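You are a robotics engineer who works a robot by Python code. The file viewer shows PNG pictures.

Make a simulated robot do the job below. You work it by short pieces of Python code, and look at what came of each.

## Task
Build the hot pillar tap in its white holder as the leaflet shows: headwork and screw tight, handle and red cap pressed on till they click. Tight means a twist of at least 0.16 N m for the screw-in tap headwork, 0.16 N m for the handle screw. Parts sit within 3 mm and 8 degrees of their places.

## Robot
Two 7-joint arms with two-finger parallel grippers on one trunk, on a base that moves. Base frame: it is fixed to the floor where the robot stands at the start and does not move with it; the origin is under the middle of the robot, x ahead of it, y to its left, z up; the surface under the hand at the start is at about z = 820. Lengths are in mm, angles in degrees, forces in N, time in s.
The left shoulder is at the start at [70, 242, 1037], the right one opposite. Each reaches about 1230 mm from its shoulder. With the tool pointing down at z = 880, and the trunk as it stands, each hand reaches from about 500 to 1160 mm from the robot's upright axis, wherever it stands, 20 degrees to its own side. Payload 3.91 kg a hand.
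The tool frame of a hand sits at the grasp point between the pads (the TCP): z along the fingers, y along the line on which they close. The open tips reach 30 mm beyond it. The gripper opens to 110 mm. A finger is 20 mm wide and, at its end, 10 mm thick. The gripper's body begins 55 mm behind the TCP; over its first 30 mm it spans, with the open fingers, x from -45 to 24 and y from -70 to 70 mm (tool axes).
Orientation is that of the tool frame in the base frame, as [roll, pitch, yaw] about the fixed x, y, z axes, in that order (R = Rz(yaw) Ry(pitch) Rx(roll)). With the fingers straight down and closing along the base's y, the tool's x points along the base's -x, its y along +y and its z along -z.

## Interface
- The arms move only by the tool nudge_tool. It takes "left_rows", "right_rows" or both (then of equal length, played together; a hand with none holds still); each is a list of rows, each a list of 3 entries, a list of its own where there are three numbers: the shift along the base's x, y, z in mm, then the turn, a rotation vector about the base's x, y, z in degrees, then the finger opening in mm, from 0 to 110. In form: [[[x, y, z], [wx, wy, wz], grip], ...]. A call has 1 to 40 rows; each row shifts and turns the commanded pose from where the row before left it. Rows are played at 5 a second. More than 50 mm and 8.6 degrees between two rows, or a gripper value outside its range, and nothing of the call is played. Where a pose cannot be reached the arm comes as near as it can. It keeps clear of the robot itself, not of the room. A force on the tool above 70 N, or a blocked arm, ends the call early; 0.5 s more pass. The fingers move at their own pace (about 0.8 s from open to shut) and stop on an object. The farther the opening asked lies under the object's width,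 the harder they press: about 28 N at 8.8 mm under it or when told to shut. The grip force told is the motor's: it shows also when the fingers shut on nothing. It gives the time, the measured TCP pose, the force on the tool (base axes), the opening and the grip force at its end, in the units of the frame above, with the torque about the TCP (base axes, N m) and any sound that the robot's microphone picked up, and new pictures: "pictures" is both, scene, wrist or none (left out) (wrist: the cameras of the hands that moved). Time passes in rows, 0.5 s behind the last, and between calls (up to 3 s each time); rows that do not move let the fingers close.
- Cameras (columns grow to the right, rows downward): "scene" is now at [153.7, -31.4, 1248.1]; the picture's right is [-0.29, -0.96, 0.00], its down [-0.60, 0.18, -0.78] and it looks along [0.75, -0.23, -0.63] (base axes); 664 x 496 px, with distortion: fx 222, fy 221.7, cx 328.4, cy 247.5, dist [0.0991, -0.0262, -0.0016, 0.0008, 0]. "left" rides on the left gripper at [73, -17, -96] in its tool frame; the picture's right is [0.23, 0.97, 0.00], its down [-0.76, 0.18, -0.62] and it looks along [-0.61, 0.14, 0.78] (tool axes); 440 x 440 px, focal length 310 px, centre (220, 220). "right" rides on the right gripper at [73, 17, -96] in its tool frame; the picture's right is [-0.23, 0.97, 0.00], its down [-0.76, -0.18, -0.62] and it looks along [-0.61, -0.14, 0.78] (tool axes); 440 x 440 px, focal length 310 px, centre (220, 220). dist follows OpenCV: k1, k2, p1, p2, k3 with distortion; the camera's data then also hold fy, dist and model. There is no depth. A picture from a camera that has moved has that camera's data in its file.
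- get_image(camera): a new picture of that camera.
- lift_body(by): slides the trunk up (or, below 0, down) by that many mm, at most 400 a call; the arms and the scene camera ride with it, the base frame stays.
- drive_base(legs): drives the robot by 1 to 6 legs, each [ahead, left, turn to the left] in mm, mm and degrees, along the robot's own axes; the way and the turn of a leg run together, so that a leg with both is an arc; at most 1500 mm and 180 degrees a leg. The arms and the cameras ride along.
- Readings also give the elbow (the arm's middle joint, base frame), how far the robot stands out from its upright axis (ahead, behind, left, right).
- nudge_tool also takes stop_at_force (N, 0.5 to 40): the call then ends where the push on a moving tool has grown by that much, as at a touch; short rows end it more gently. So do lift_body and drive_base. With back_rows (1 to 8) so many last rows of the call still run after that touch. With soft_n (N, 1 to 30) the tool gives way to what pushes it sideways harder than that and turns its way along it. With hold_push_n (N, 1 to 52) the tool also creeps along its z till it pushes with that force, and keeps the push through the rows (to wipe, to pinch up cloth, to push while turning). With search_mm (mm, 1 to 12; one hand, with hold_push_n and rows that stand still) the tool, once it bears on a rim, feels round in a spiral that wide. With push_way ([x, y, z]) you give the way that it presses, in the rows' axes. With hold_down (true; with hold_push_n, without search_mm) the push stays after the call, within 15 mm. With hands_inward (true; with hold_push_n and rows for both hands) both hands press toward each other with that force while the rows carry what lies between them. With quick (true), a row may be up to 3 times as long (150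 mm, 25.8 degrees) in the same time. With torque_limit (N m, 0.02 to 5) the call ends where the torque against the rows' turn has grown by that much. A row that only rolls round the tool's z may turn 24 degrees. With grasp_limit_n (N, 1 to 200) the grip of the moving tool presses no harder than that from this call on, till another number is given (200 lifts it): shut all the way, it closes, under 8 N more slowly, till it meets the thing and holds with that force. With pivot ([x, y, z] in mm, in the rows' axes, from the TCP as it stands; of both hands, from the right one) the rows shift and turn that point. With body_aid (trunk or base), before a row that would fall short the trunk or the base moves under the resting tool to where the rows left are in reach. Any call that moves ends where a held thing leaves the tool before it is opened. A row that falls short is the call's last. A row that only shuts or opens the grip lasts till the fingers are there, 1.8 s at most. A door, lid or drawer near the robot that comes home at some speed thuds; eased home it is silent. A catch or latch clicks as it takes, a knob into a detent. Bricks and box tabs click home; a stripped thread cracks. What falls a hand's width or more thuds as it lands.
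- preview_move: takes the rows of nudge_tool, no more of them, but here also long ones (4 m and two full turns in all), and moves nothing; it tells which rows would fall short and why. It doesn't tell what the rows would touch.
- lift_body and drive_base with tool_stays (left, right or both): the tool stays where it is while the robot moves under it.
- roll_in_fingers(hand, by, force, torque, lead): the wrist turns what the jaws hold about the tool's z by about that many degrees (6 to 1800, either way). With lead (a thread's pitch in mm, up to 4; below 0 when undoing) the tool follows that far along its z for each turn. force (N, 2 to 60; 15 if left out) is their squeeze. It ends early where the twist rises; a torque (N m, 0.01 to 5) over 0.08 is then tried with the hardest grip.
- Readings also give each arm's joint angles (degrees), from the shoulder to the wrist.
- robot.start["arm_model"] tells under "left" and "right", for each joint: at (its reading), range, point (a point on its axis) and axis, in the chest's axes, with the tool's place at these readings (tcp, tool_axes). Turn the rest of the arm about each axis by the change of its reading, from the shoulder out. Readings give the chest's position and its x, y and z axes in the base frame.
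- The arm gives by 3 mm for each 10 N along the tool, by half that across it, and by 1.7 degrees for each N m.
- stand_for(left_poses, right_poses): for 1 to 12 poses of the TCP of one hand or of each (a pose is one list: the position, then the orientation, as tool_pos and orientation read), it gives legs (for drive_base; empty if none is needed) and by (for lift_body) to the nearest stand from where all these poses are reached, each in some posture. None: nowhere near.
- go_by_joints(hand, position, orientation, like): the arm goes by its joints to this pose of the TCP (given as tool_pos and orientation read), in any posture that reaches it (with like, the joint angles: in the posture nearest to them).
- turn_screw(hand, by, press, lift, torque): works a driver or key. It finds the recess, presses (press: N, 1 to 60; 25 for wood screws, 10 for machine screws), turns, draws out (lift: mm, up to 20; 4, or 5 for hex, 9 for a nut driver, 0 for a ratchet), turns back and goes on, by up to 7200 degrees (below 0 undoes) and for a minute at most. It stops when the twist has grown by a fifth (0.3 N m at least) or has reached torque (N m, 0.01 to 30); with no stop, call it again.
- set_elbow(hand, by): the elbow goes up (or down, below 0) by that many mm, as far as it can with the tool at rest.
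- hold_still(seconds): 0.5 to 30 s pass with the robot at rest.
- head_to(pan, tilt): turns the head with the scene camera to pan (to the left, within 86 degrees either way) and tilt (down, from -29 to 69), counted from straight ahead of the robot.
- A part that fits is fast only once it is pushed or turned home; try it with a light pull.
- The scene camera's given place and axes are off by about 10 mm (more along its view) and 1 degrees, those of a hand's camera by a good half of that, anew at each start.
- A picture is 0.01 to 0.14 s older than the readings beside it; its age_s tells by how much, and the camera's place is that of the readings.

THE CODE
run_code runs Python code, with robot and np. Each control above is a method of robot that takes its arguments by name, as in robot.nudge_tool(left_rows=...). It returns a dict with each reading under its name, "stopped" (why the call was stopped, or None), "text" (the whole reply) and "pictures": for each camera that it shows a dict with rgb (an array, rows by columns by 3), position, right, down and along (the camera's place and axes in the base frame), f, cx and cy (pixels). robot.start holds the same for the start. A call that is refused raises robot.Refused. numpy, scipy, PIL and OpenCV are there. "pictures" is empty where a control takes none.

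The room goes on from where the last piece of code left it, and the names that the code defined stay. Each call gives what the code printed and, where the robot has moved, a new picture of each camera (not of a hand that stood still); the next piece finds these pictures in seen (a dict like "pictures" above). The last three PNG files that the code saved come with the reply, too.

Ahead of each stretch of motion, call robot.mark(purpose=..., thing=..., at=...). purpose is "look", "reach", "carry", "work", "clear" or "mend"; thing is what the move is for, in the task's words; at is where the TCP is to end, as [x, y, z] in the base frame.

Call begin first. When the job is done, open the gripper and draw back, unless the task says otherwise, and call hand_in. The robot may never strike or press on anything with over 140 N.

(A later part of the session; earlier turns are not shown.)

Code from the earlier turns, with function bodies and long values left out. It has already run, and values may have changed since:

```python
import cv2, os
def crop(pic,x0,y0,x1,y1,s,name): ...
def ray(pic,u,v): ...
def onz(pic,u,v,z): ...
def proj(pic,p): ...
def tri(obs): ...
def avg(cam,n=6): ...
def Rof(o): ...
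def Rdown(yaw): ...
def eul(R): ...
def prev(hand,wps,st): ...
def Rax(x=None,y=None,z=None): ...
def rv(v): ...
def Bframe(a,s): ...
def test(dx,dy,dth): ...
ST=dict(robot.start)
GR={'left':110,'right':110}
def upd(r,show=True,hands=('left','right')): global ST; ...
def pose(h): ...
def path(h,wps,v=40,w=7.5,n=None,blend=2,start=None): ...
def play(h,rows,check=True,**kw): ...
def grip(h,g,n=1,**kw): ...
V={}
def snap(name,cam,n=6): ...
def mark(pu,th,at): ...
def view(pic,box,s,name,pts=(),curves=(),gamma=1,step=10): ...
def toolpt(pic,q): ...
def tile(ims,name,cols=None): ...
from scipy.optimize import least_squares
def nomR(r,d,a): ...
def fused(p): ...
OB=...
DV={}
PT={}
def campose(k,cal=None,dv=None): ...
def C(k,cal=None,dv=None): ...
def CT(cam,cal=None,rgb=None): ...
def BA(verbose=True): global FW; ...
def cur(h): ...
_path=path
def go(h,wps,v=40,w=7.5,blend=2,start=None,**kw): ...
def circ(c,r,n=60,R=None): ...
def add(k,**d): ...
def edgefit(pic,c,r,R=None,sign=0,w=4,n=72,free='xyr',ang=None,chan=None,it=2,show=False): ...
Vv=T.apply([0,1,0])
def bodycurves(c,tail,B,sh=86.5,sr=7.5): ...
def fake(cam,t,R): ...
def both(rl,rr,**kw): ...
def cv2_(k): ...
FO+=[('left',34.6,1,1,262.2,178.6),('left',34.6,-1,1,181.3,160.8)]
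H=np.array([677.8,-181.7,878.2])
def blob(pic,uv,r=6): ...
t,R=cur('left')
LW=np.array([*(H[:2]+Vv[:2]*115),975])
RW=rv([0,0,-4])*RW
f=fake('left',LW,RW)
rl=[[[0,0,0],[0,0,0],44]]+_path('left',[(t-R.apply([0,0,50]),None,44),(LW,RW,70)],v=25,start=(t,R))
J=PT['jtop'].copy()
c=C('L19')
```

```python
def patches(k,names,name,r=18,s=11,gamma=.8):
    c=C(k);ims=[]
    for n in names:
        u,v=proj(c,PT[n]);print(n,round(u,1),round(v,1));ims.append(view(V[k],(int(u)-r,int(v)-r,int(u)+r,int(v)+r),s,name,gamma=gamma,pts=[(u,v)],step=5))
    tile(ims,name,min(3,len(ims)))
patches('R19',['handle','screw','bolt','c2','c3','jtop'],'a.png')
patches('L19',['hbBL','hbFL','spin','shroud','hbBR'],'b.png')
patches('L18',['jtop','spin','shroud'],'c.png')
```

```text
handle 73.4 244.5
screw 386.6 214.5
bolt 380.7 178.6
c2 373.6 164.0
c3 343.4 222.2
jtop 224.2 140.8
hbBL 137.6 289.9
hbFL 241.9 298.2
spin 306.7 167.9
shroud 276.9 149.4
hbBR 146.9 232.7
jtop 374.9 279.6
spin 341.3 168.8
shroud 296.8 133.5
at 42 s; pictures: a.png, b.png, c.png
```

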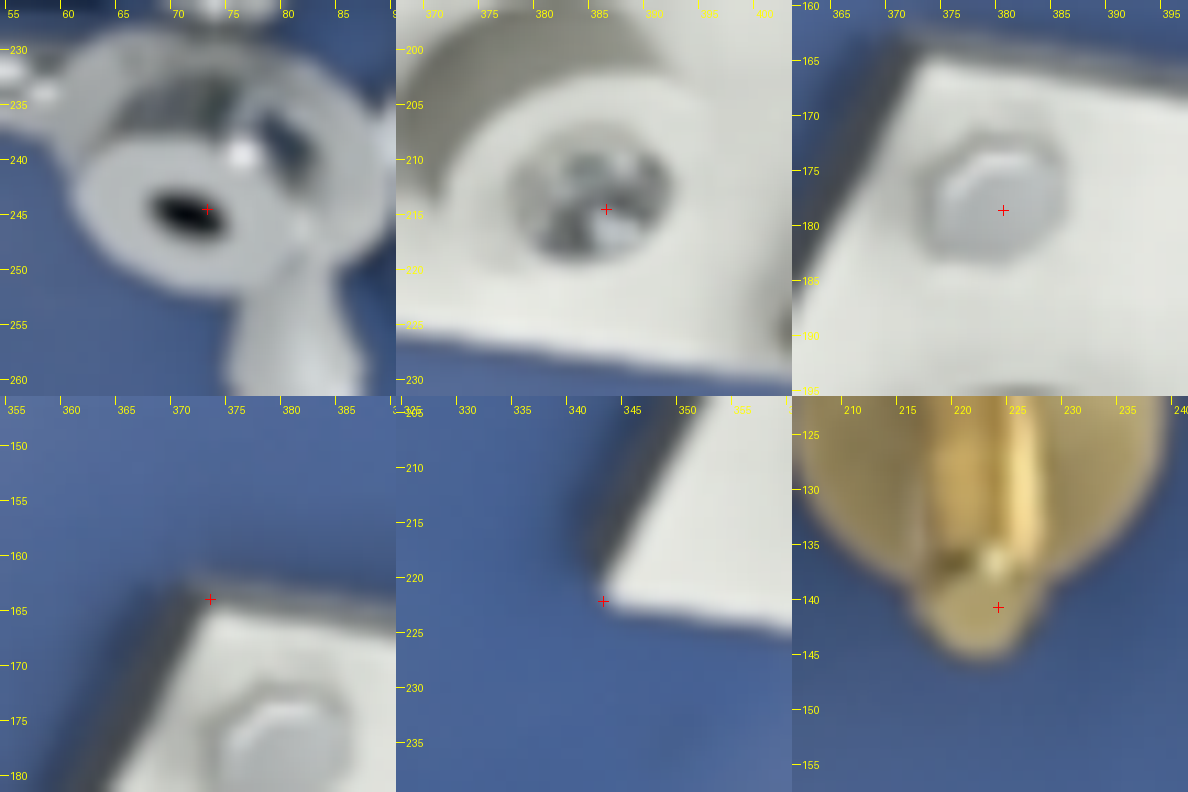

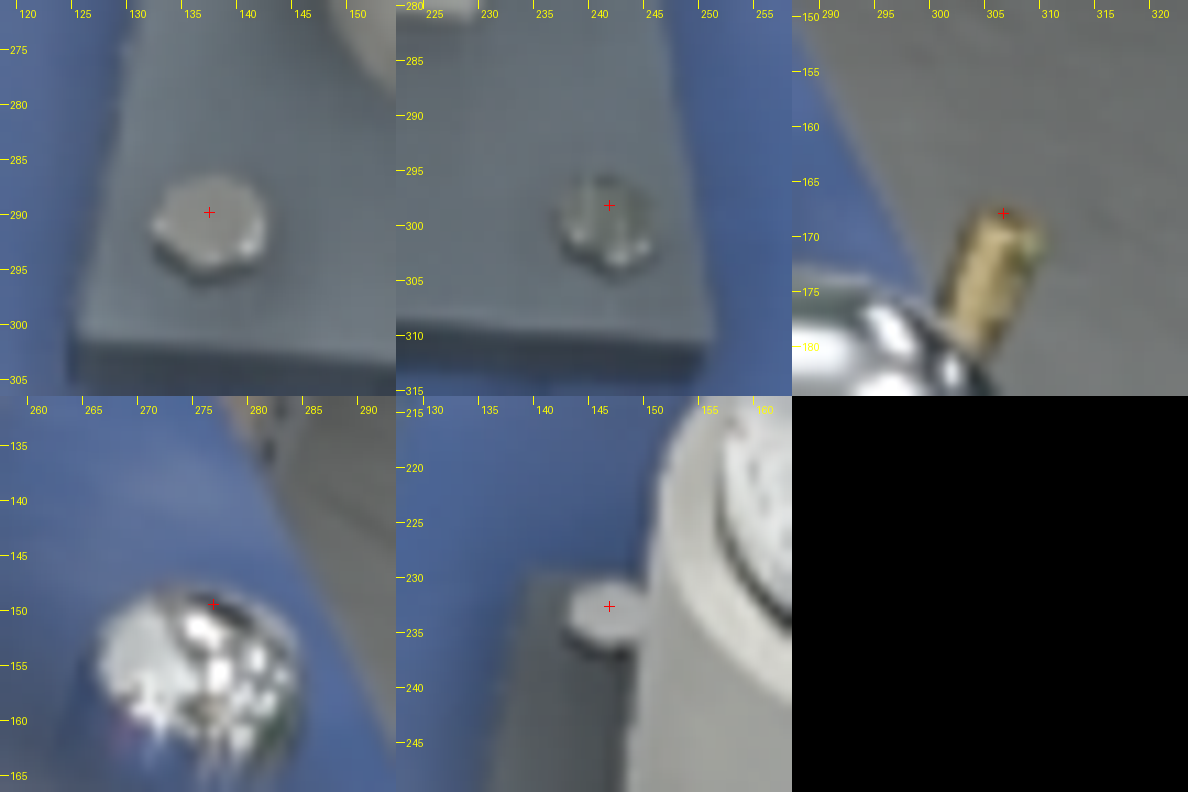

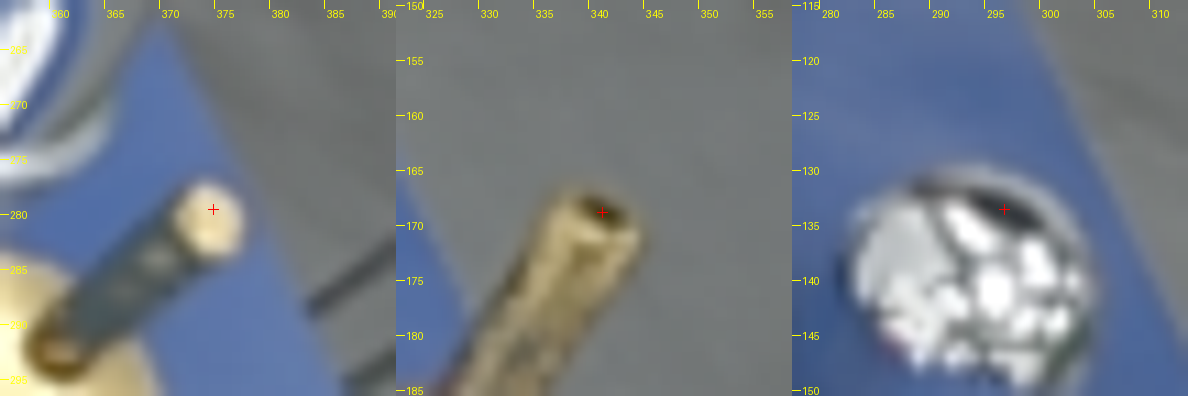

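```python
add('R19',handle=(71.8,245),screw=(385.6,215),bolt=(380.2,178.5),c2=(373.4,164.6),c3=(343.2,222.3),jtop=(222.7,141.3))
add('L19',hbBL=(137.8,290.2),hbFL=(241.9,299.3),hbBR=(147,233.2),spin=(307,168.8),shroud=(277.5,150))
add('L18',jtop=(374.8,280.3),spin=(341.2,168.9),shroud=(296.9,133.7))
add('R14',handle=tuple(np.array([227.5,16.0])))
del OB['handle']['R14']
FO+=[('right',24,-1,1,189,155.7),('right',24,-1,-1,201.5,191.5),('right',24,1,1,247.7,141.8)]
BA()
c=C('R19');J=PT['jtop'];jd=edgefit(c,[J[0],J[1],828],10,free='xyr',sign=-1,chan=[1,.5,-.5])
m=edgefit(C('L19'),[*H[:2],963],11.1,free='xyr',sign=1,chan=[-1,0,1],w=3)
```

```text
left [2.29, 0.25, 5.24, 0.03, 0.11, -0.06] sd [0.31, 0.26, 0.36, 0.11, 0.1, 0.08]
right [-6.63, -2.31, 4.01, -0.1, -0.46, 1.02] sd [0.43, 0.35, 0.39, 0.17, 0.13, 0.1]
scene [-0.78, -2.17, 1.04, 0.42, -0.1, -0.05] sd [2.96, 2.89, 2.77, 0.32, 0.28, 0.19]
fw [9.6 0.9] cost 26.9 big [('fleft110-1-1', array([-0.1, -1. ]))]
c1 [600.6  26.8 824.9] [0.3 0.7 0.9]
c2 [564.5 -56.  825.1] [0.3 0.3 0.7]
c3 [608.5 -75.4 825.8] [0.3 0.3 0.7]
c4 [644.5   7.2 825.7] [0.4 0.6 0.9]
bolt [573.8 -52.6 828.8] [0.3 0.3 0.7]
screw [597.4 -51.  838.4] [0.3 0.3 0.7]
hbBR [ 691.7 -227.   830.6] [0.3 0.3 0.6]
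leafBR [ 710.3 -461.8  823.5] [1.8 0.9 3.1]
hbFL [ 636.4 -124.2  830.4] [0.4 0.3 0.6]
hole [ 677.8 -181.8  878.1] [0.5 0.4 1.5]
hbBL [ 720.6 -161.1  831. ] [0.3 0.3 0.7]
jtop [ 514.2 -143.6  849.4] [0.4 0.3 0.6]
cap [ 548.8 -337.9  831.9] [1.  0.9 1.3]
handle [ 568.6 -268.7  840.4] [0.5 0.5 0.7]
shroud [ 438.9 -348.1  849.9] [1.1 0.8 0.9]
postR [ 630.7 -173.1  935.8] [0.8 0.4 1.1]
hbFR [ 607.3 -190.2  830.5] [0.4 0.3 0.6]
btop [ 675.8 -185.1 1029.7] [0.9 0.9 1. ]
bsp [ 595.4 -145.6  974.9] [1.1 0.5 1. ]
spin [ 475.8 -247.6  879.8] [1.  0.7 0.8]
{'L1': array([0., 0., 0., 0., 0., 0.]), 'L14': array([-0.2,  0.2, -0. ,  0. ,  0. , -0. ]), 'L18': array([-0.2, -0.1, -0. ,  0. ,  0. ,  0. ]), 'L19': array([ 0.1, -0.3,  0.2, -0. ,  0. ,  0.1]), 'L2': array([-0.2,  0.2, -0.2, -0. ,  0. , -0. ]), 'L3': array([-0.1, -0.8, -0.2,  0. ,  0. ,  0. ]), 'L5': array([-0.1,  0. ,  0.5,  0. ,  0. , -0. ]), 'L6': array([ 0.4, -0. ,  0.1, -0. , -0. ,  0. ]), 'L7': array([ 0.4, -0.3, -0.5, -0. , -0. ,  0. ]), 'L9': array([-0.3,  0. ,  0.3, -0. ,  0. , -0. ]), 'R0': array([-0.1, -0.1, -0. , -0. ,  0. , -0. ]), 'R13': array([ 0.1,  0.3,  0.2,  0. , -0. ,  0. ]), 'R14': array([ 0.1,  0.1, -0. ,  0. ,  0. , -0. ]), 'R19': array([ 0.1,  0.5, -0.3,  0. , -0. ,  0. ]), 'S0': array([ 0., -0.,  0., -0., -0.,  0.]), 'S14': array([-0., -0., -0.,  0.,  0., -0.])}
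fit [513.03, -143.5, 828.0, 9.94] med res 0.06
fit [677.01, -181.31, 963.0, 11.53] med res 0.16
at 42 s; pictures: none, as the robot has not moved
```

```python
c=C('R19')
go('right',[([514.1,-143.6,872.4],Rdown(0),16)],v=20,start=(c['tp'],c['tR']))
p=snap('R20','right');c=C('R20');print(fused(p)[0])
jd=edgefit(c,[J[0],J[1],825.5],10.1,free='xyr',sign=-1,chan=[1,.5,-.5],w=6,it=3);print(c['tR'].inv().apply(jd[:3]-c['tp']))
view(p,(150,110,300,240),7,'a.png',gamma=.7,pts=[proj(c,J)])
```

```text
t 43.1 stopped: None
right pos [513.8, -144.1, 871.1] ori [-179.7, -0.1, -179.9] F [-0.2, 0.5, 0.4] M [0.02, 0.0, 0.0] open 15.9 gf 0.1 
   q [-46.3, 140.9, 45.8, 137.7, 104.3, -58.4, 81.6] elbow [402.6, -561.6, 1318.1]
  * right joints allow a turn about the tool's z of [90.0, -250.0]
[ 513.8 -144.2  871.9]
fit [517.55, -142.51, 825.5, 9.39] med res 1.41
[-3.8  1.9 46.4]
at 43 s; pictures: scene, right, a.png
```

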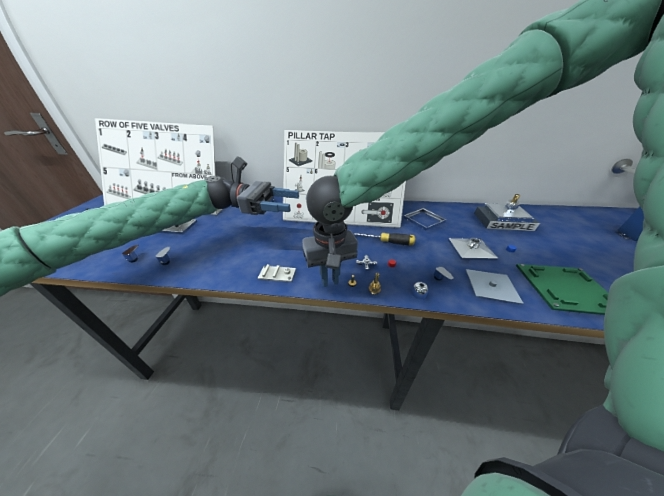

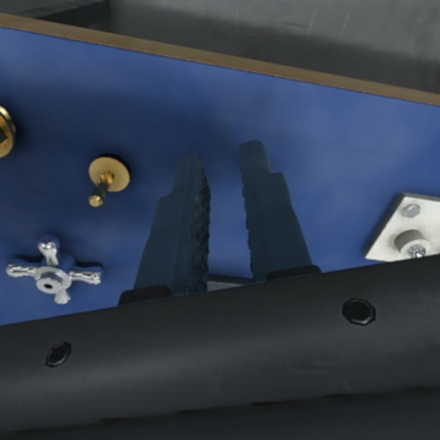

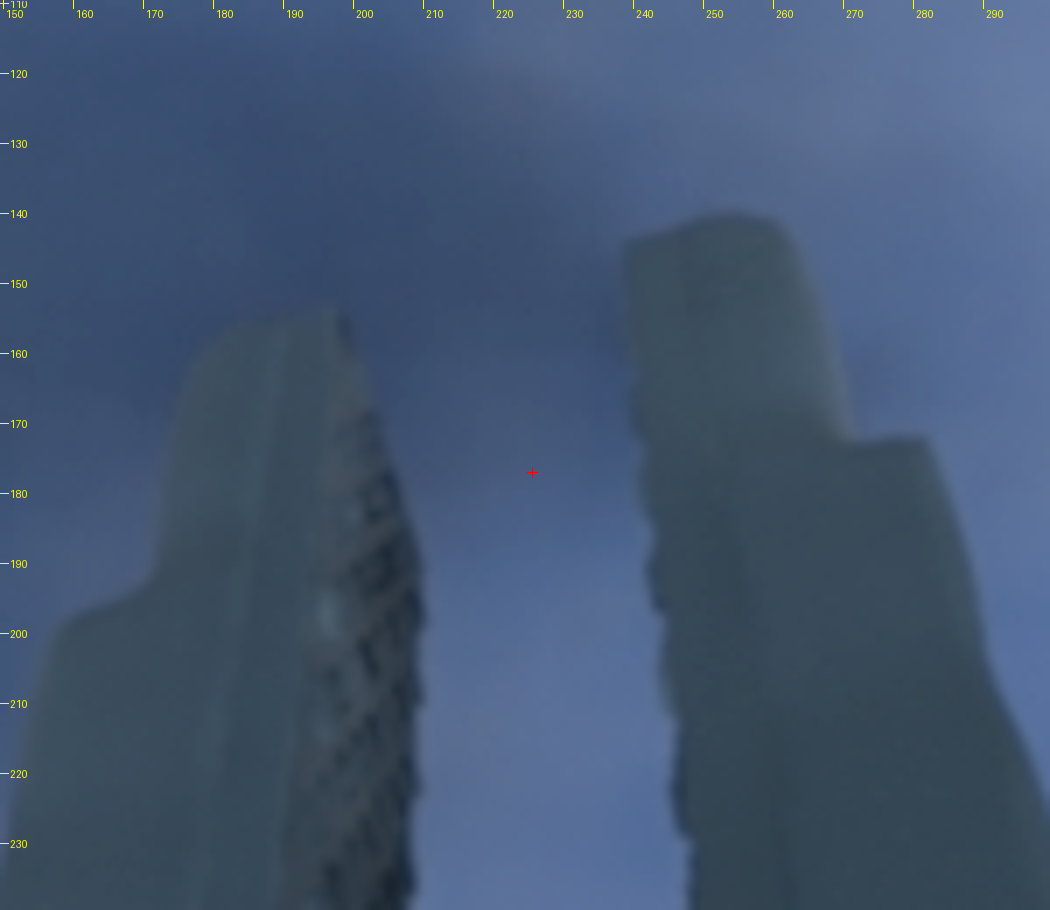

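```python
p=snap('R20','right');c=C('R20');snap('S20','scene')
q=onz(c,109,174,825.5);jd=edgefit(c,q,10.1,free='xyr',sign=-1,chan=[1,.5,-.5],w=4,it=3)
print(onz(c,95,201.5,849.4))
patches('R20',['handle','bolt','c2','c3'],'b.png')
view(p,(0,110,180,320),5,'a.png',gamma=.7,pts=[proj(c,[*jd[:2],849.4])])
view(V['S20'],(300,235,455,305),9,'c.png',pts=[proj(C('S20'),x) for x in ([*jd[:2],849.4],PT['cap'],PT['spin'],PT['shroud'],PT['handle'])])
```

```text
fit [512.12, -204.2, 825.5, 10.1] med res 0.09
[ 512.1 -203.8  849.4]
handle 49.0 286.9
bolt 411.6 213.3
c2 403.8 197.1
c3 364.1 259.5
at 43 s; pictures: b.png, a.png, c.png
```

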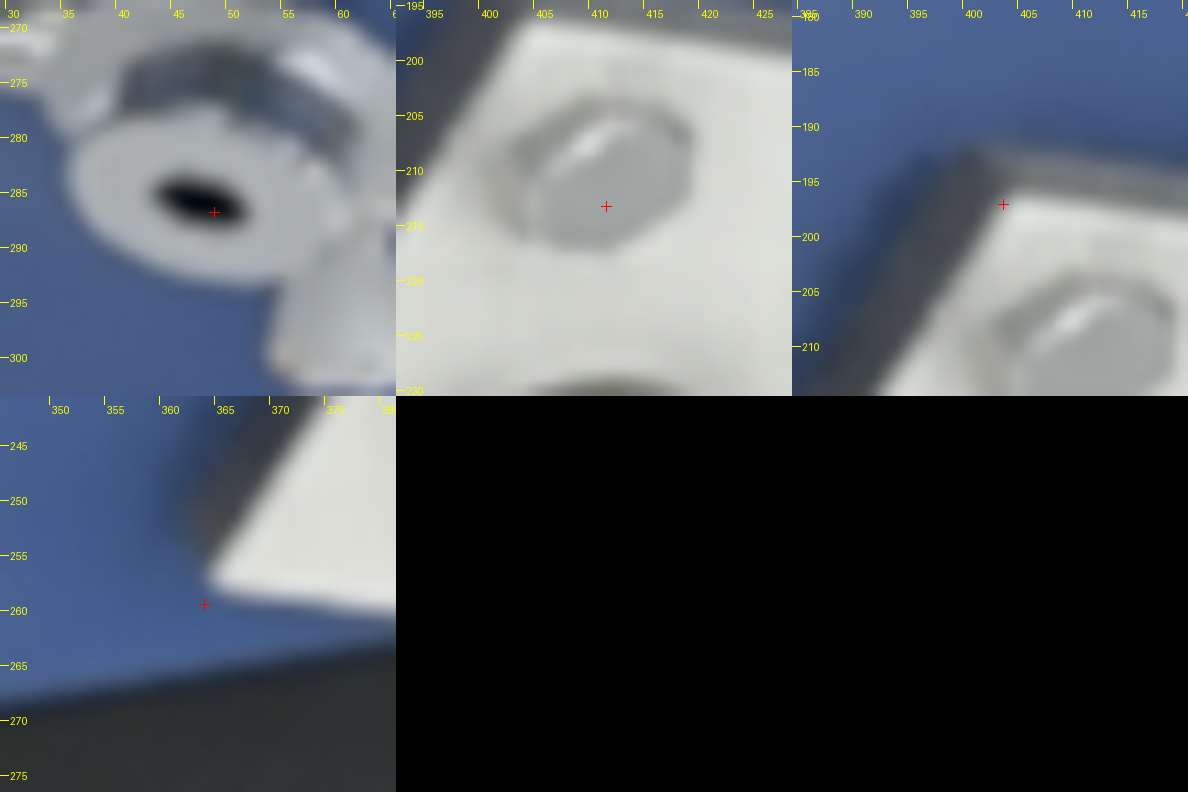

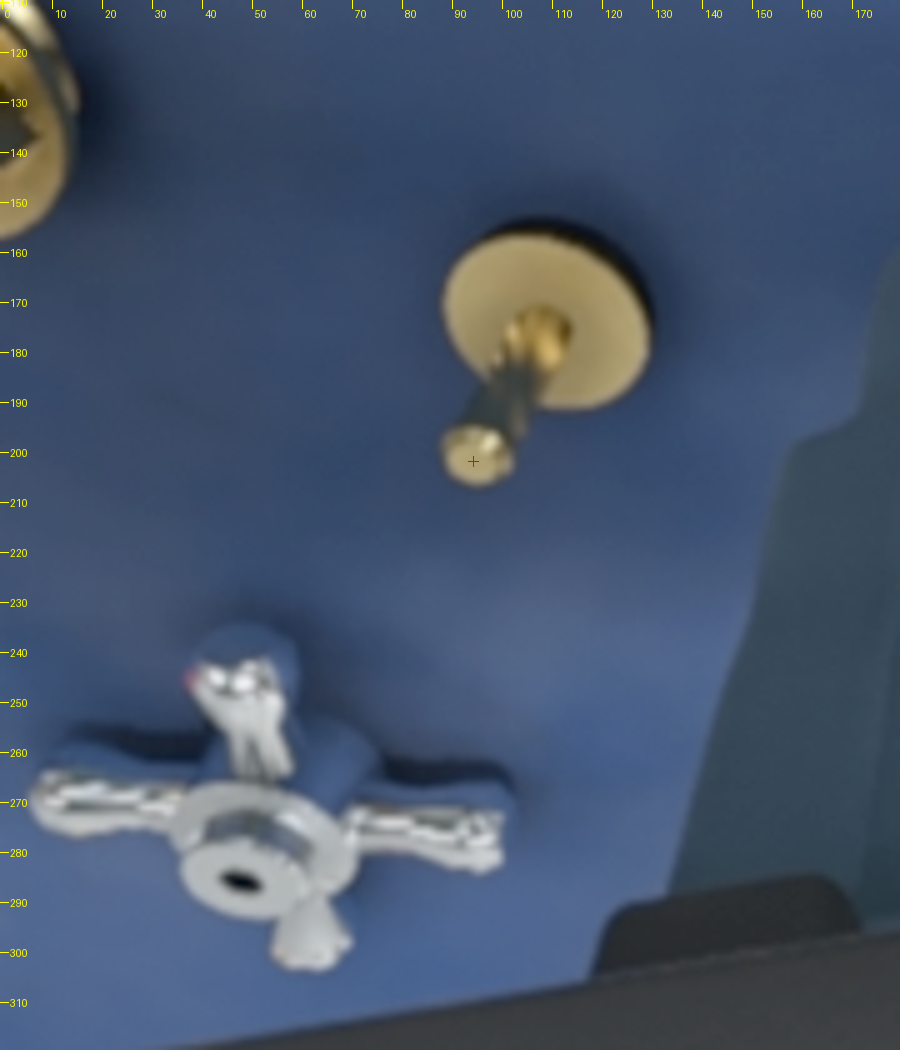

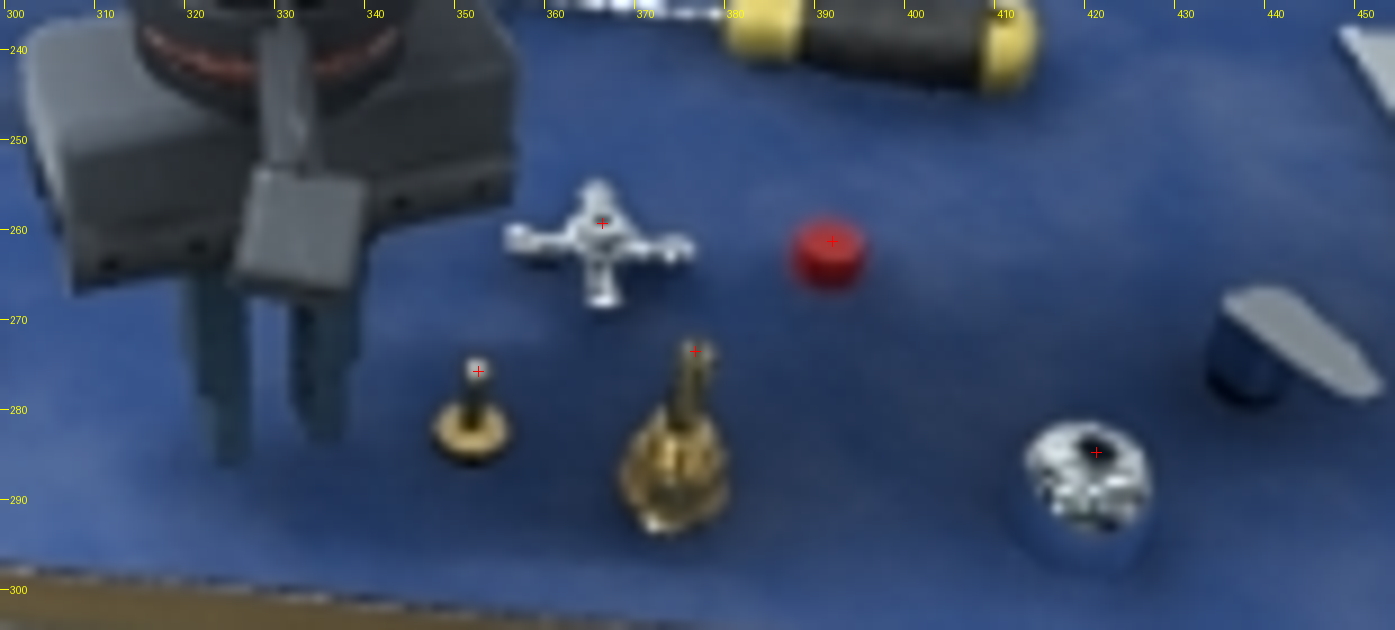

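```python
def fixview(k,**obs):
    def f(d): 
        c=C(k,None,d);return np.concatenate([d/[.7,.7,.7,.08,.08,.08]]+[(proj(c,PT[n])-uv)/.45 for n,uv in obs.items()])
    s=least_squares(f,np.zeros(6));DV[k]=s.x;print('view',k,np.round(s.x,2).tolist(),'res',np.round(s.fun[6:]*.45,1).tolist());return C(k)
c=fixview('R20',handle=(47.7,285.7),bolt=(411.8,211.3),c2=(404,195.7),c3=(364.3,257.8))
jd=edgefit(c,jd[:3],10.1,free='xyr',sign=-1,chan=[1,.5,-.5]);J=(onz(c,95,201.7,849.4)+[*jd[:2],849.4])/2;print(J)
mark('mend','brass jumper',[J[0],J[1],872.4])
t=c['tp']
go('right',[(t+[0,-8,22],None,None),([J[0],J[1],894],Rdown(0),None),([J[0],J[1],872.4],None,None)],v=20,blend=1.2,start=(c['tp'],c['tR']))
p=snap('R21','right');c=C('R21');print(fused(p)[0])
jd=edgefit(c,[J[0],J[1],825.5],10.1,free='xyr',sign=-1,chan=[1,.5,-.5],w=5,it=3);print(c['tR'].inv().apply(jd[:3]-c['tp']))
view(p,(30,30,300,240),5,'a.png',gamma=.7,pts=[proj(c,J),proj(c,PT['spin'])])
```

```text
view R20 [1.12, -0.02, 0.05, 0.02, -0.02, -0.0] res [0.2, -0.0, 0.0, 0.3, -0.1, -0.4, -0.2, 0.4]
fit [513.27, -204.22, 825.5, 10.1] med res 0.06
[ 513.3 -204.   849.4]
t 44.8 stopped: None
right pos [513.7, -204.3, 873.6] ori [179.9, 0.0, -180.0] F [-0.3, -1.1, -0.6] M [0.02, 0.02, 0.04] open 15.9 gf 0.0 
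   q [-43.7, 132.9, 41.8, 138.9, 102.7, -61.3, 75.6] elbow [354.5, -620.7, 1297.4]
  * right joints allow a turn about the tool's z of [100.0, -250.0]
[ 514.  -204.1  873.3]
fit [513.93, -205.25, 825.5, 10.05] med res 0.1
[ 0.  -1.2 47.8]
at 45 s; pictures: scene, right, a.png
```

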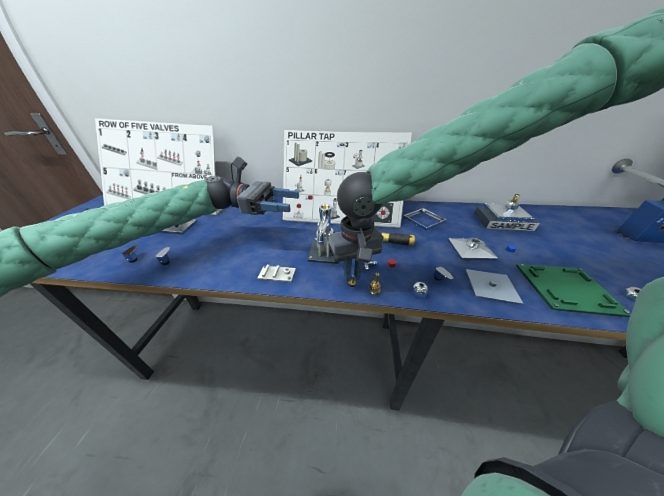

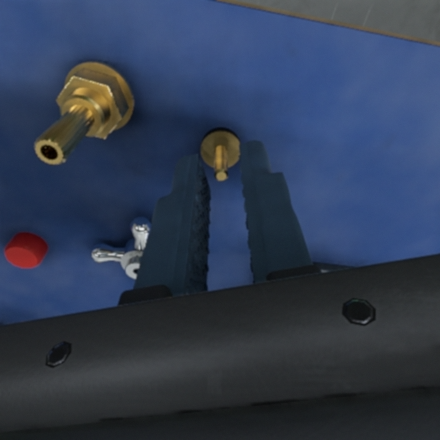

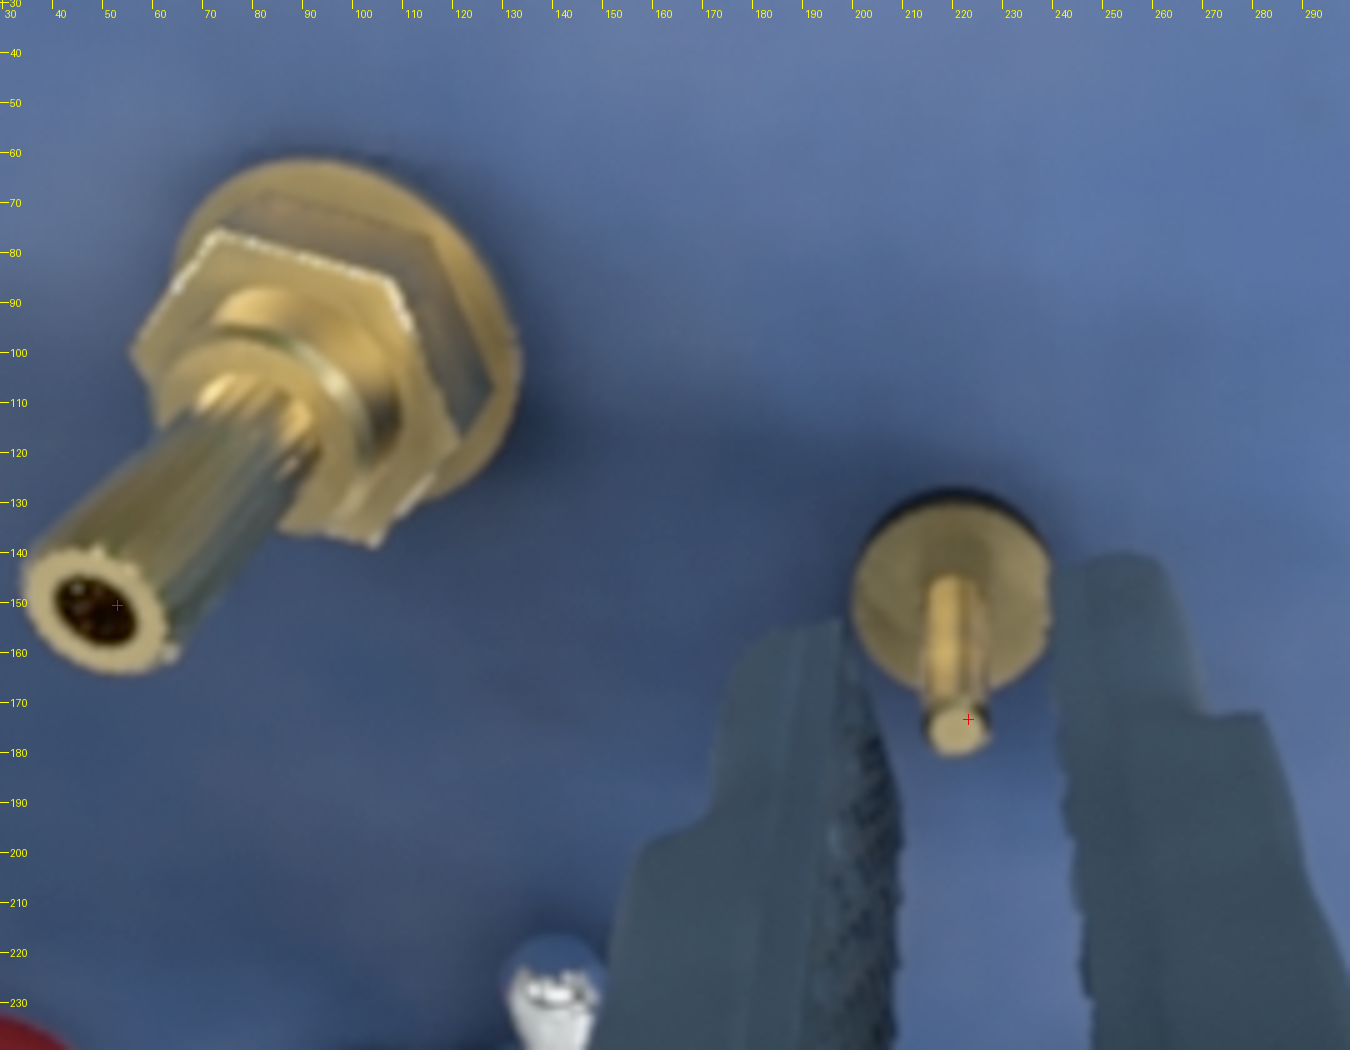

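```python
r=play('right',[[[0,-1.2,-.8],[0,0,0],16],[[0,0,0],[0,0,0],0]],grasp_limit_n=12)
p=snap('R22','right');c=C('R22')
jd=edgefit(c,jd[:3],10.1,free='xyr',sign=-1,chan=[1,.5,-.5],w=3,it=3,ang=[(215,325)]);print(c['tR'].inv().apply(jd[:3]-c['tp']))
if 2<ST['right_opening']<8:
    M=np.array([677.5,-181.6,963])
    mark('carry','brass jumper',[M[0],M[1],995])
    t=c['tp']
    go('right',[(t+[0,0,60],None,None),([560,-198,1020],None,None),([M[0],M[1],1055],Rdown(0),None)],blend=3)
    snap('L23','left');snap('R23','right')
    c=C('R23');view(V['R23'],(150,50,300,220),7,'a.png',gamma=.8,curves=[proj(c,circ(M,11.1))])
    c=C('L23');view(V['L23'],(150,0,300,170),7,'b.png',gamma=.8,curves=[proj(c,circ(M,11.1)),proj(c,circ(toolpt(C('R23'),[0,0,47]),10.1))])
```

```text
t 45.9 stopped: None
right pos [513.6, -204.1, 871.7] ori [179.6, -0.2, -179.8] F [-0.6, 0.9, 1.6] M [-0.01, 0.03, 0.05] open 4.8 gf 13.7 
   q [-43.8, 132.7, 41.6, 138.8, 102.8, -61.2, 75.2] elbow [359.6, -624.0, 1299.1]
  * right joints allow a turn about the tool's z of [100.0, -250.0]
fit [513.41, -203.97, 825.5, 9.94] med res 0.09
[ 0.5  0.1 46. ]
t 48.3 stopped: None
right pos [677.0, -182.5, 1054.4] ori [179.9, 0.1, -179.9] F [0.5, 0.3, -0.3] M [0.02, 0.01, -0.02] open 4.8 gf 14.0 
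   q [-40.6, 139.4, 52.1, 113.4, 122.3, -75.8, 56.3] elbow [365.2, -571.9, 1348.2]
  * right joints allow a turn about the tool's z of [120.0, -230.0]
at 48 s; pictures: scene, right, a.png, b.png
```

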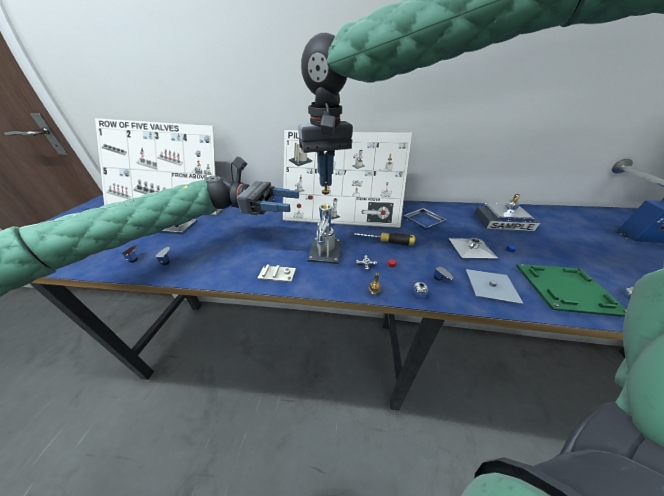

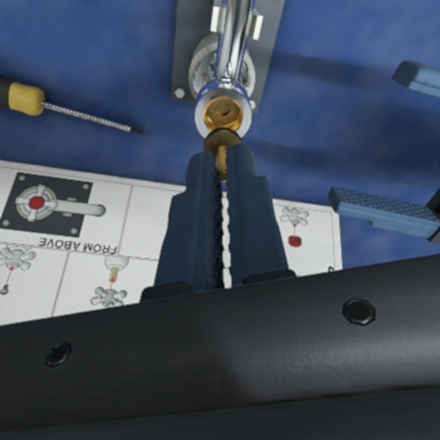

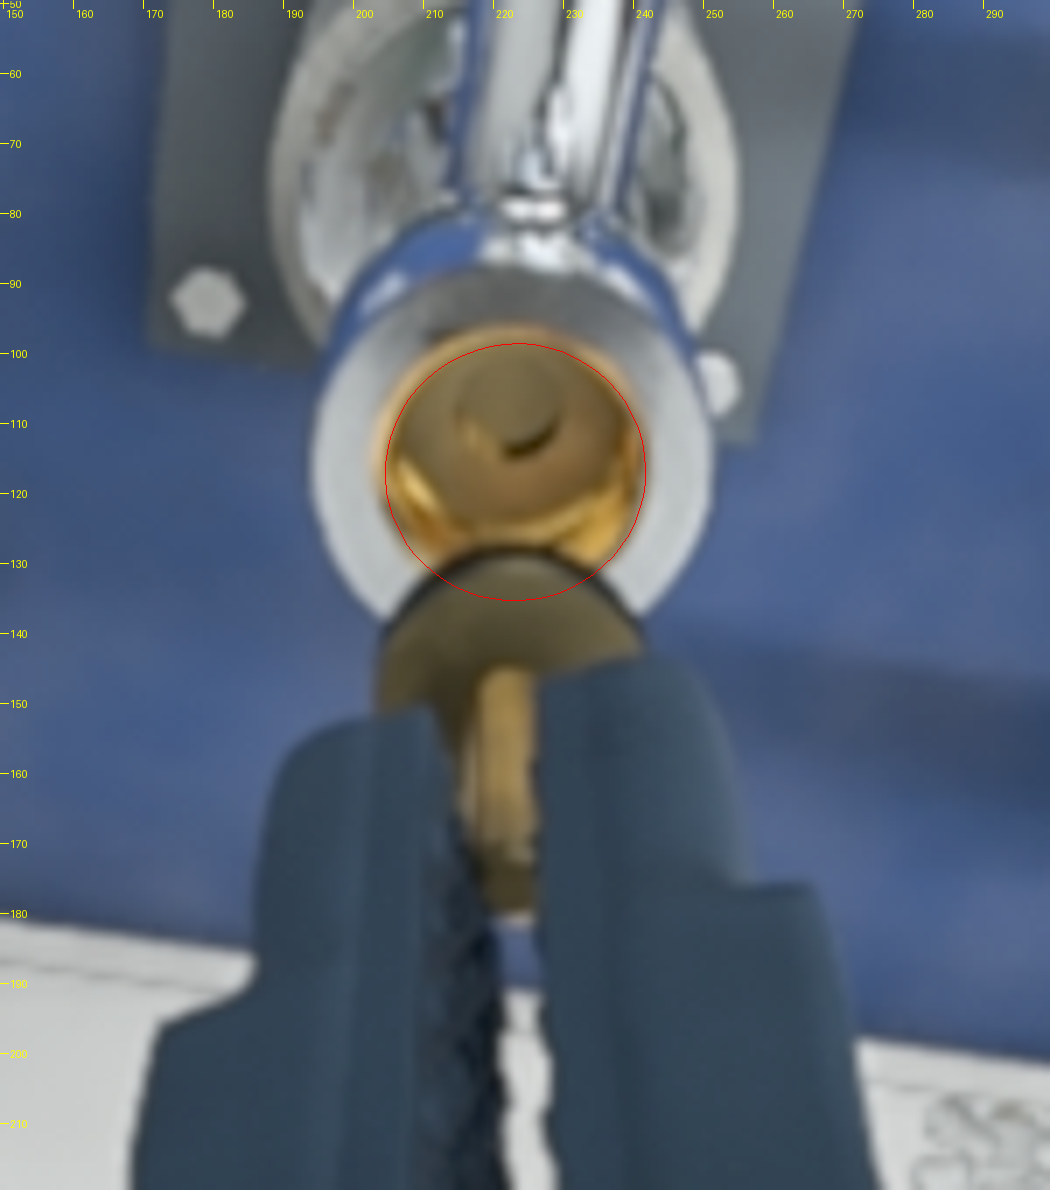

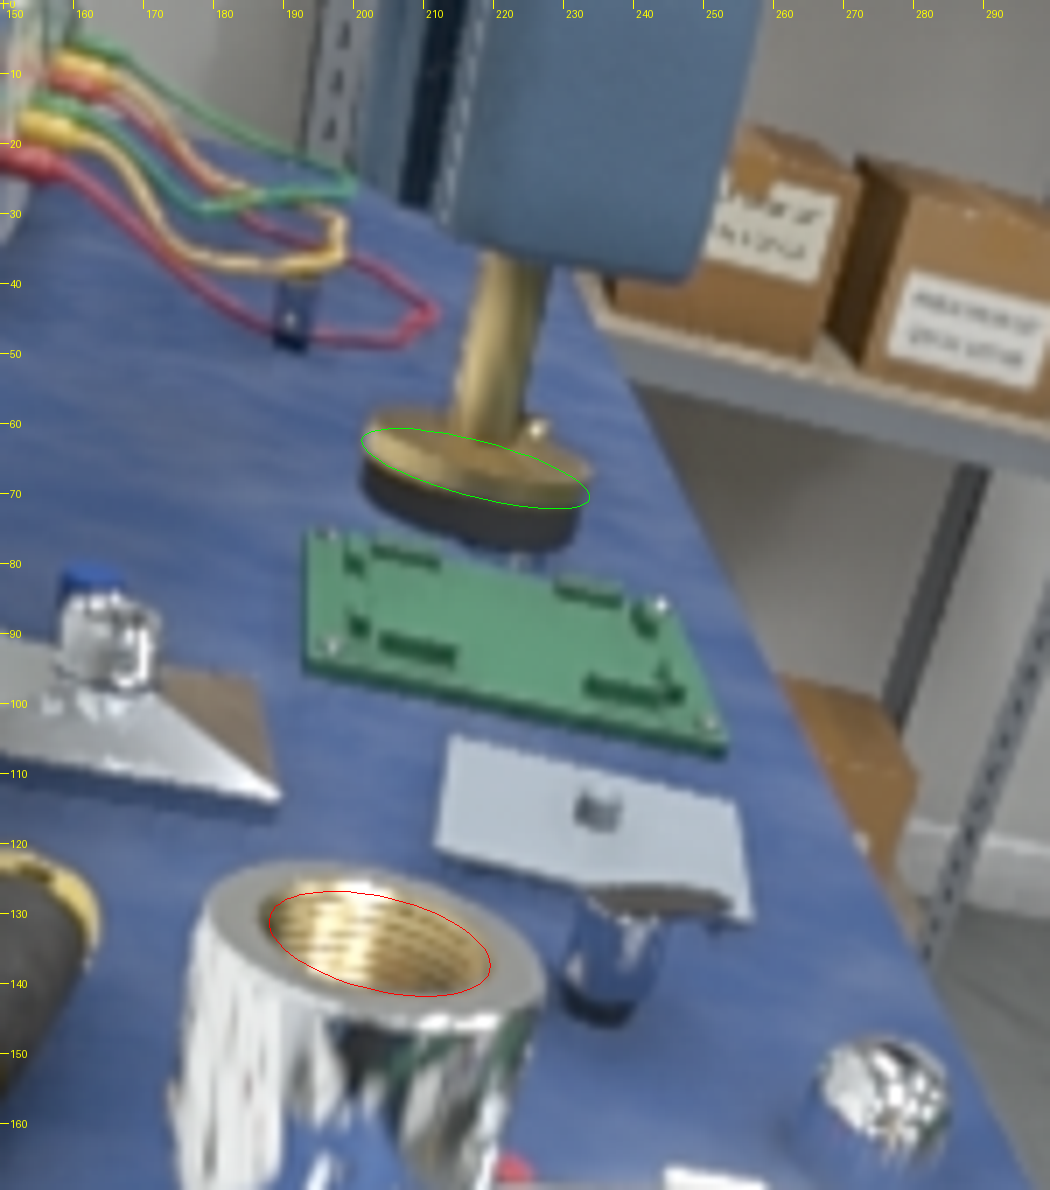

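```python
def xy2(k1,u1,k2,u2):
    o,d=ray(C(k1),*u1);o2,d2=ray(C(k2),*u2);k=np.linalg.solve(np.stack([d[:2],-d2[:2]],1),(o2-o)[:2]);return np.array([*(o+d*k[0]),(o2+d2*k[1])[2]])
def darkblob(pic,uv,r=6):
    q=dict(pic);q['rgb']=255-pic['rgb'];return blob(q,uv,r)
def track(k0,k,n,r=10):
    u,v=OB[n][k0];a=cv2.cvtColor(V[k0]['rgb'],cv2.COLOR_RGB2GRAY).astype(np.float32);b=cv2.cvtColor(V[k]['rgb'],cv2.COLOR_RGB2GRAY).astype(np.float32)
    t=cv2.resize(cv2.getRectSubPix(a,(2*r+1,2*r+1),(u,v)),None,fx=8,fy=8,interpolation=cv2.INTER_CUBIC);s=cv2.resize(cv2.getRectSubPix(b,(2*r+11,2*r+11),(u,v)),None,fx=8,fy=8,interpolation=cv2.INTER_CUBIC)
    m=cv2.matchTemplate(s,t,cv2.TM_CCOEFF_NORMED);j,i=np.unravel_index(m.argmax(),m.shape);return (u+i/8-5,v+j/8-5)
def fixL(k): return fixview(k,**{n:track('L19',k,n) for n in ('hbBL','hbFL','hbBR')})
cl=fixL('L23');cr=fixview('R23',hbBR=(179.3,92.7))
ml=edgefit(cl,M,17,free='xyr',w=3,ang=[(170,380)]);ml=edgefit(cl,M,11.4,free='xyr',sign=1,chan=[-1,0,1],w=3)
mr=edgefit(cr,M,17,free='xyr',sign=-1,w=3,ang=[(-50,45),(135,230)]);mr=edgefit(cr,M,11.4,free='xyr',sign=1,chan=[-1,0,1],w=3,ang=[(130,410)])
m=xy2('L23',proj(cl,ml[:3]),'R23',proj(cr,mr[:3]));j=xy2('L23',(218,63),'R23',(222.8,149));print(m,j)
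M=m[:3].copy()
d=M-j[:3]
rows=[[[d[0],d[1],-12],[0,0,0],0],[[0,0,-16],[0,0,0],0],[[0,0,d[2]+28+9],[0,0,0],0]]
play('right',[[list(map(float,a)),b,c_] for a,b,c_ in rows])
snap('L24','left');snap('R24','right');cl=fixL('L24');cr=C('R24')
i1=view(V['R24'],(175,90,275,190),8,'a.png',gamma=.8,curves=[proj(cr,circ(M,17)),proj(cr,circ(M+[0,0,9],10.1))])
i2=view(V['L24'],(160,80,260,180),8,'a.png',gamma=.8,curves=[proj(cl,circ(M,17)),proj(cl,circ(M+[0,0,9],10.1))]);tile([i1,i2],'a.png')
```

```text
view L23 [-0.47, 0.49, -0.24, 0.01, 0.01, -0.03] res [-0.0, -0.0, -0.1, 0.2, 0.4, -0.0]
view R23 [0.23, 0.02, 0.06, 0.0, -0.01, 0.0] res [0.0, 0.1]
fit [677.41, -181.25, 963.0, 17.11] med res 0.17
fit [676.79, -181.85, 963.0, 11.54] med res 0.4
fit [677.64, -181.88, 963.0, 17.0] med res 0.12
fit [676.59, -181.7, 963.0, 11.6] med res 0.18
[ 676.8 -181.8  963.   962.3] [ 676.7 -182.2 1008.4 1006.8]
t 49.4 stopped: None
right pos [678.2, -182.1, 1017.8] ori [179.9, 0.1, -179.9] F [-0.4, -0.5, -0.5] M [-0.02, 0.0, 0.0] open 4.8 gf 14.2 
   q [-42.2, 139.6, 50.4, 114.8, 120.2, -72.7, 57.3] elbow [377.1, -569.7, 1341.4]
  * right joints allow a turn about the tool's z of [120.0, -230.0]
view L24 [-0.37, 0.37, -0.32, 0.02, 0.01, -0.02] res [0.0, -0.0, -0.1, 0.1, 0.2, 0.1]
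at 49 s; pictures: scene, right, a.png
```

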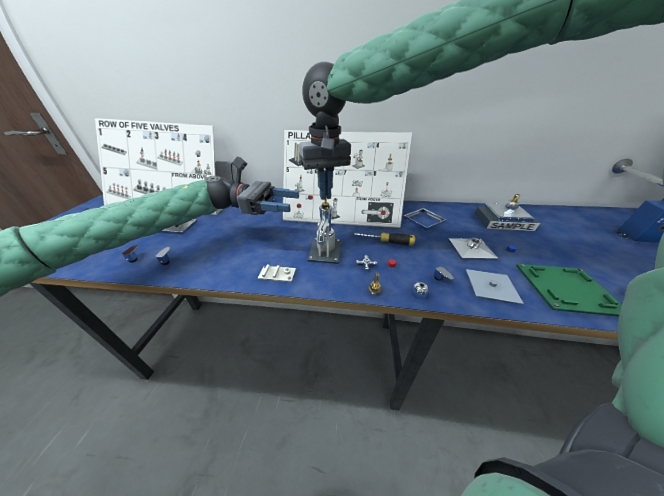

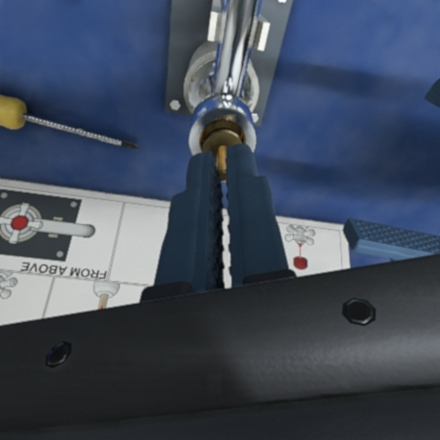

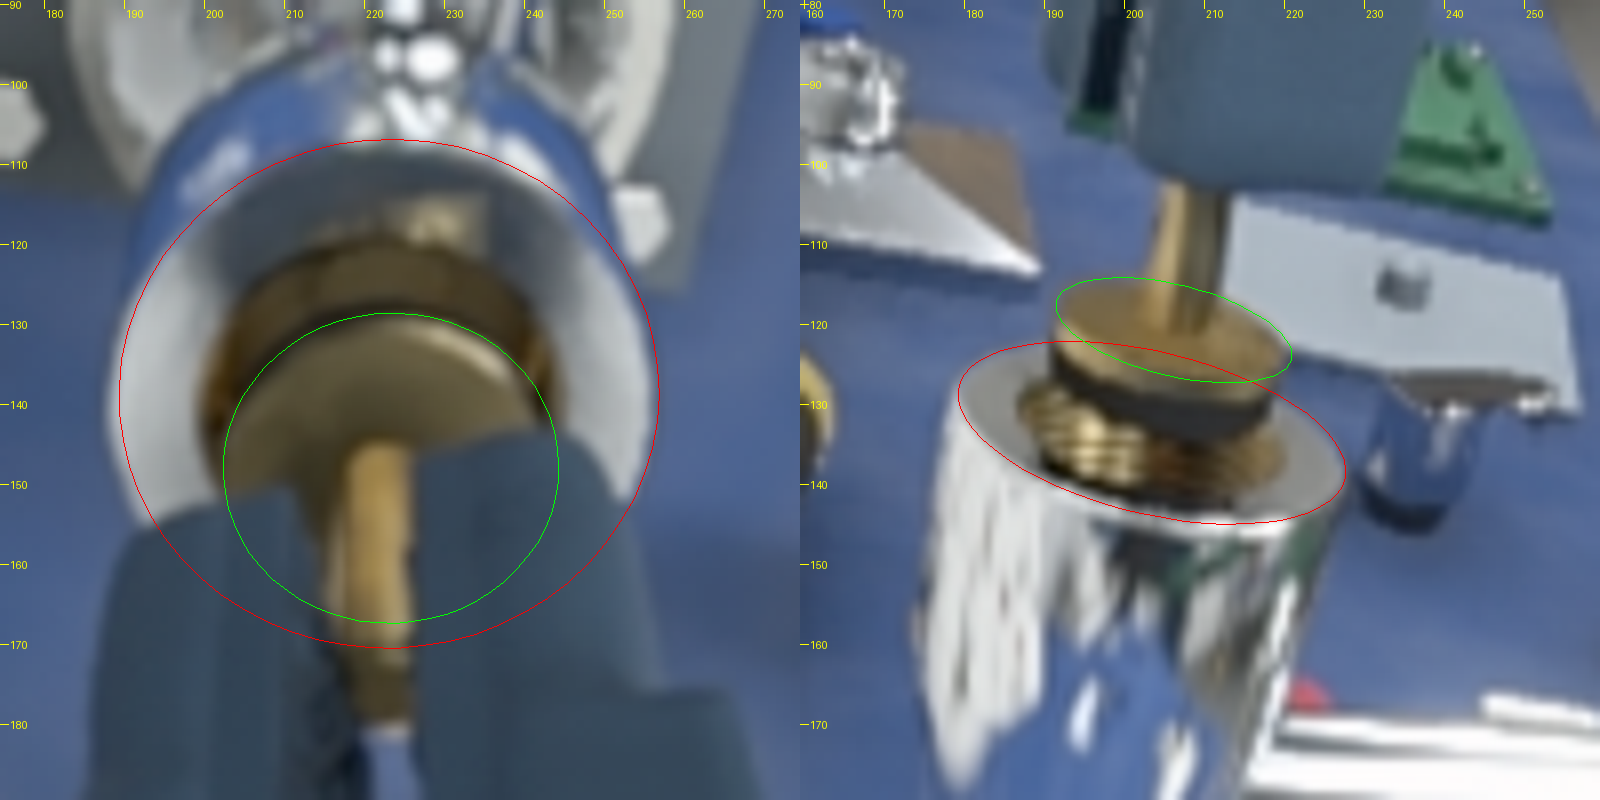

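```python
r=play('right',[[[-.2,-.3,-3],[0,0,0],0]]+[[[0,0,-4],[0,0,0],0]]*3+[[[0,0,-2],[0,0,0],0]]*6,stop_at_force=3)
snap('L25','left');snap('R25','right');cl=fixL('L25');cr=C('R25');print(fused(V['R24'])[0],fused(V['R25'])[0])
def two(k,cs=(),z=None,r=50,gamma=.8):
    cl=C('L'+k);cr=C('R'+k);q=[M[0],M[1],M[2] if z is None else z];ims=[]
    for c_,kk in ((cr,'R'+k),(cl,'L'+k)):
        u,v=proj(c_,q).astype(int);ims.append(view(V[kk],(u-r,v-r,u+r,v+r),400/r,'a.png',gamma=gamma,curves=[proj(c_,circ(a,b)) for a,b in cs]))
    tile(ims,'a.png')
two('25')
```

```text
t 51.5 stopped: stopped in row 8 (right hand): the force on the tool changed by as much as was asked; the commanded pose now lies on the row's line, as far along as the tool got
right pos [678.7, -182.3, 998.0] ori [179.9, 0.1, 180.0] F [0.6, -0.9, 1.8] M [-0.04, -0.02, 0.03] open 4.8 gf 13.8 
   q [-43.1, 139.8, 49.5, 115.5, 118.9, -71.1, 57.8] elbow [383.2, -570.0, 1335.4]
  * right joints allow a turn about the tool's z of [120.0, -230.0]
  * stopped in row 8 (right hand) the force on the tool changed by as much as was asked; the commanded pose now lies on the row's line, as far along as the tool got
view L25 [-0.62, 0.46, -0.19, 0.02, 0.01, -0.03] res [0.1, -0.1, -0.0, 0.2, 0.2, 0.1]
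[ 678.1 -182.4 1018.2] [ 678.5 -182.5  997.8]
at 52 s; pictures: scene, right, a.png
```

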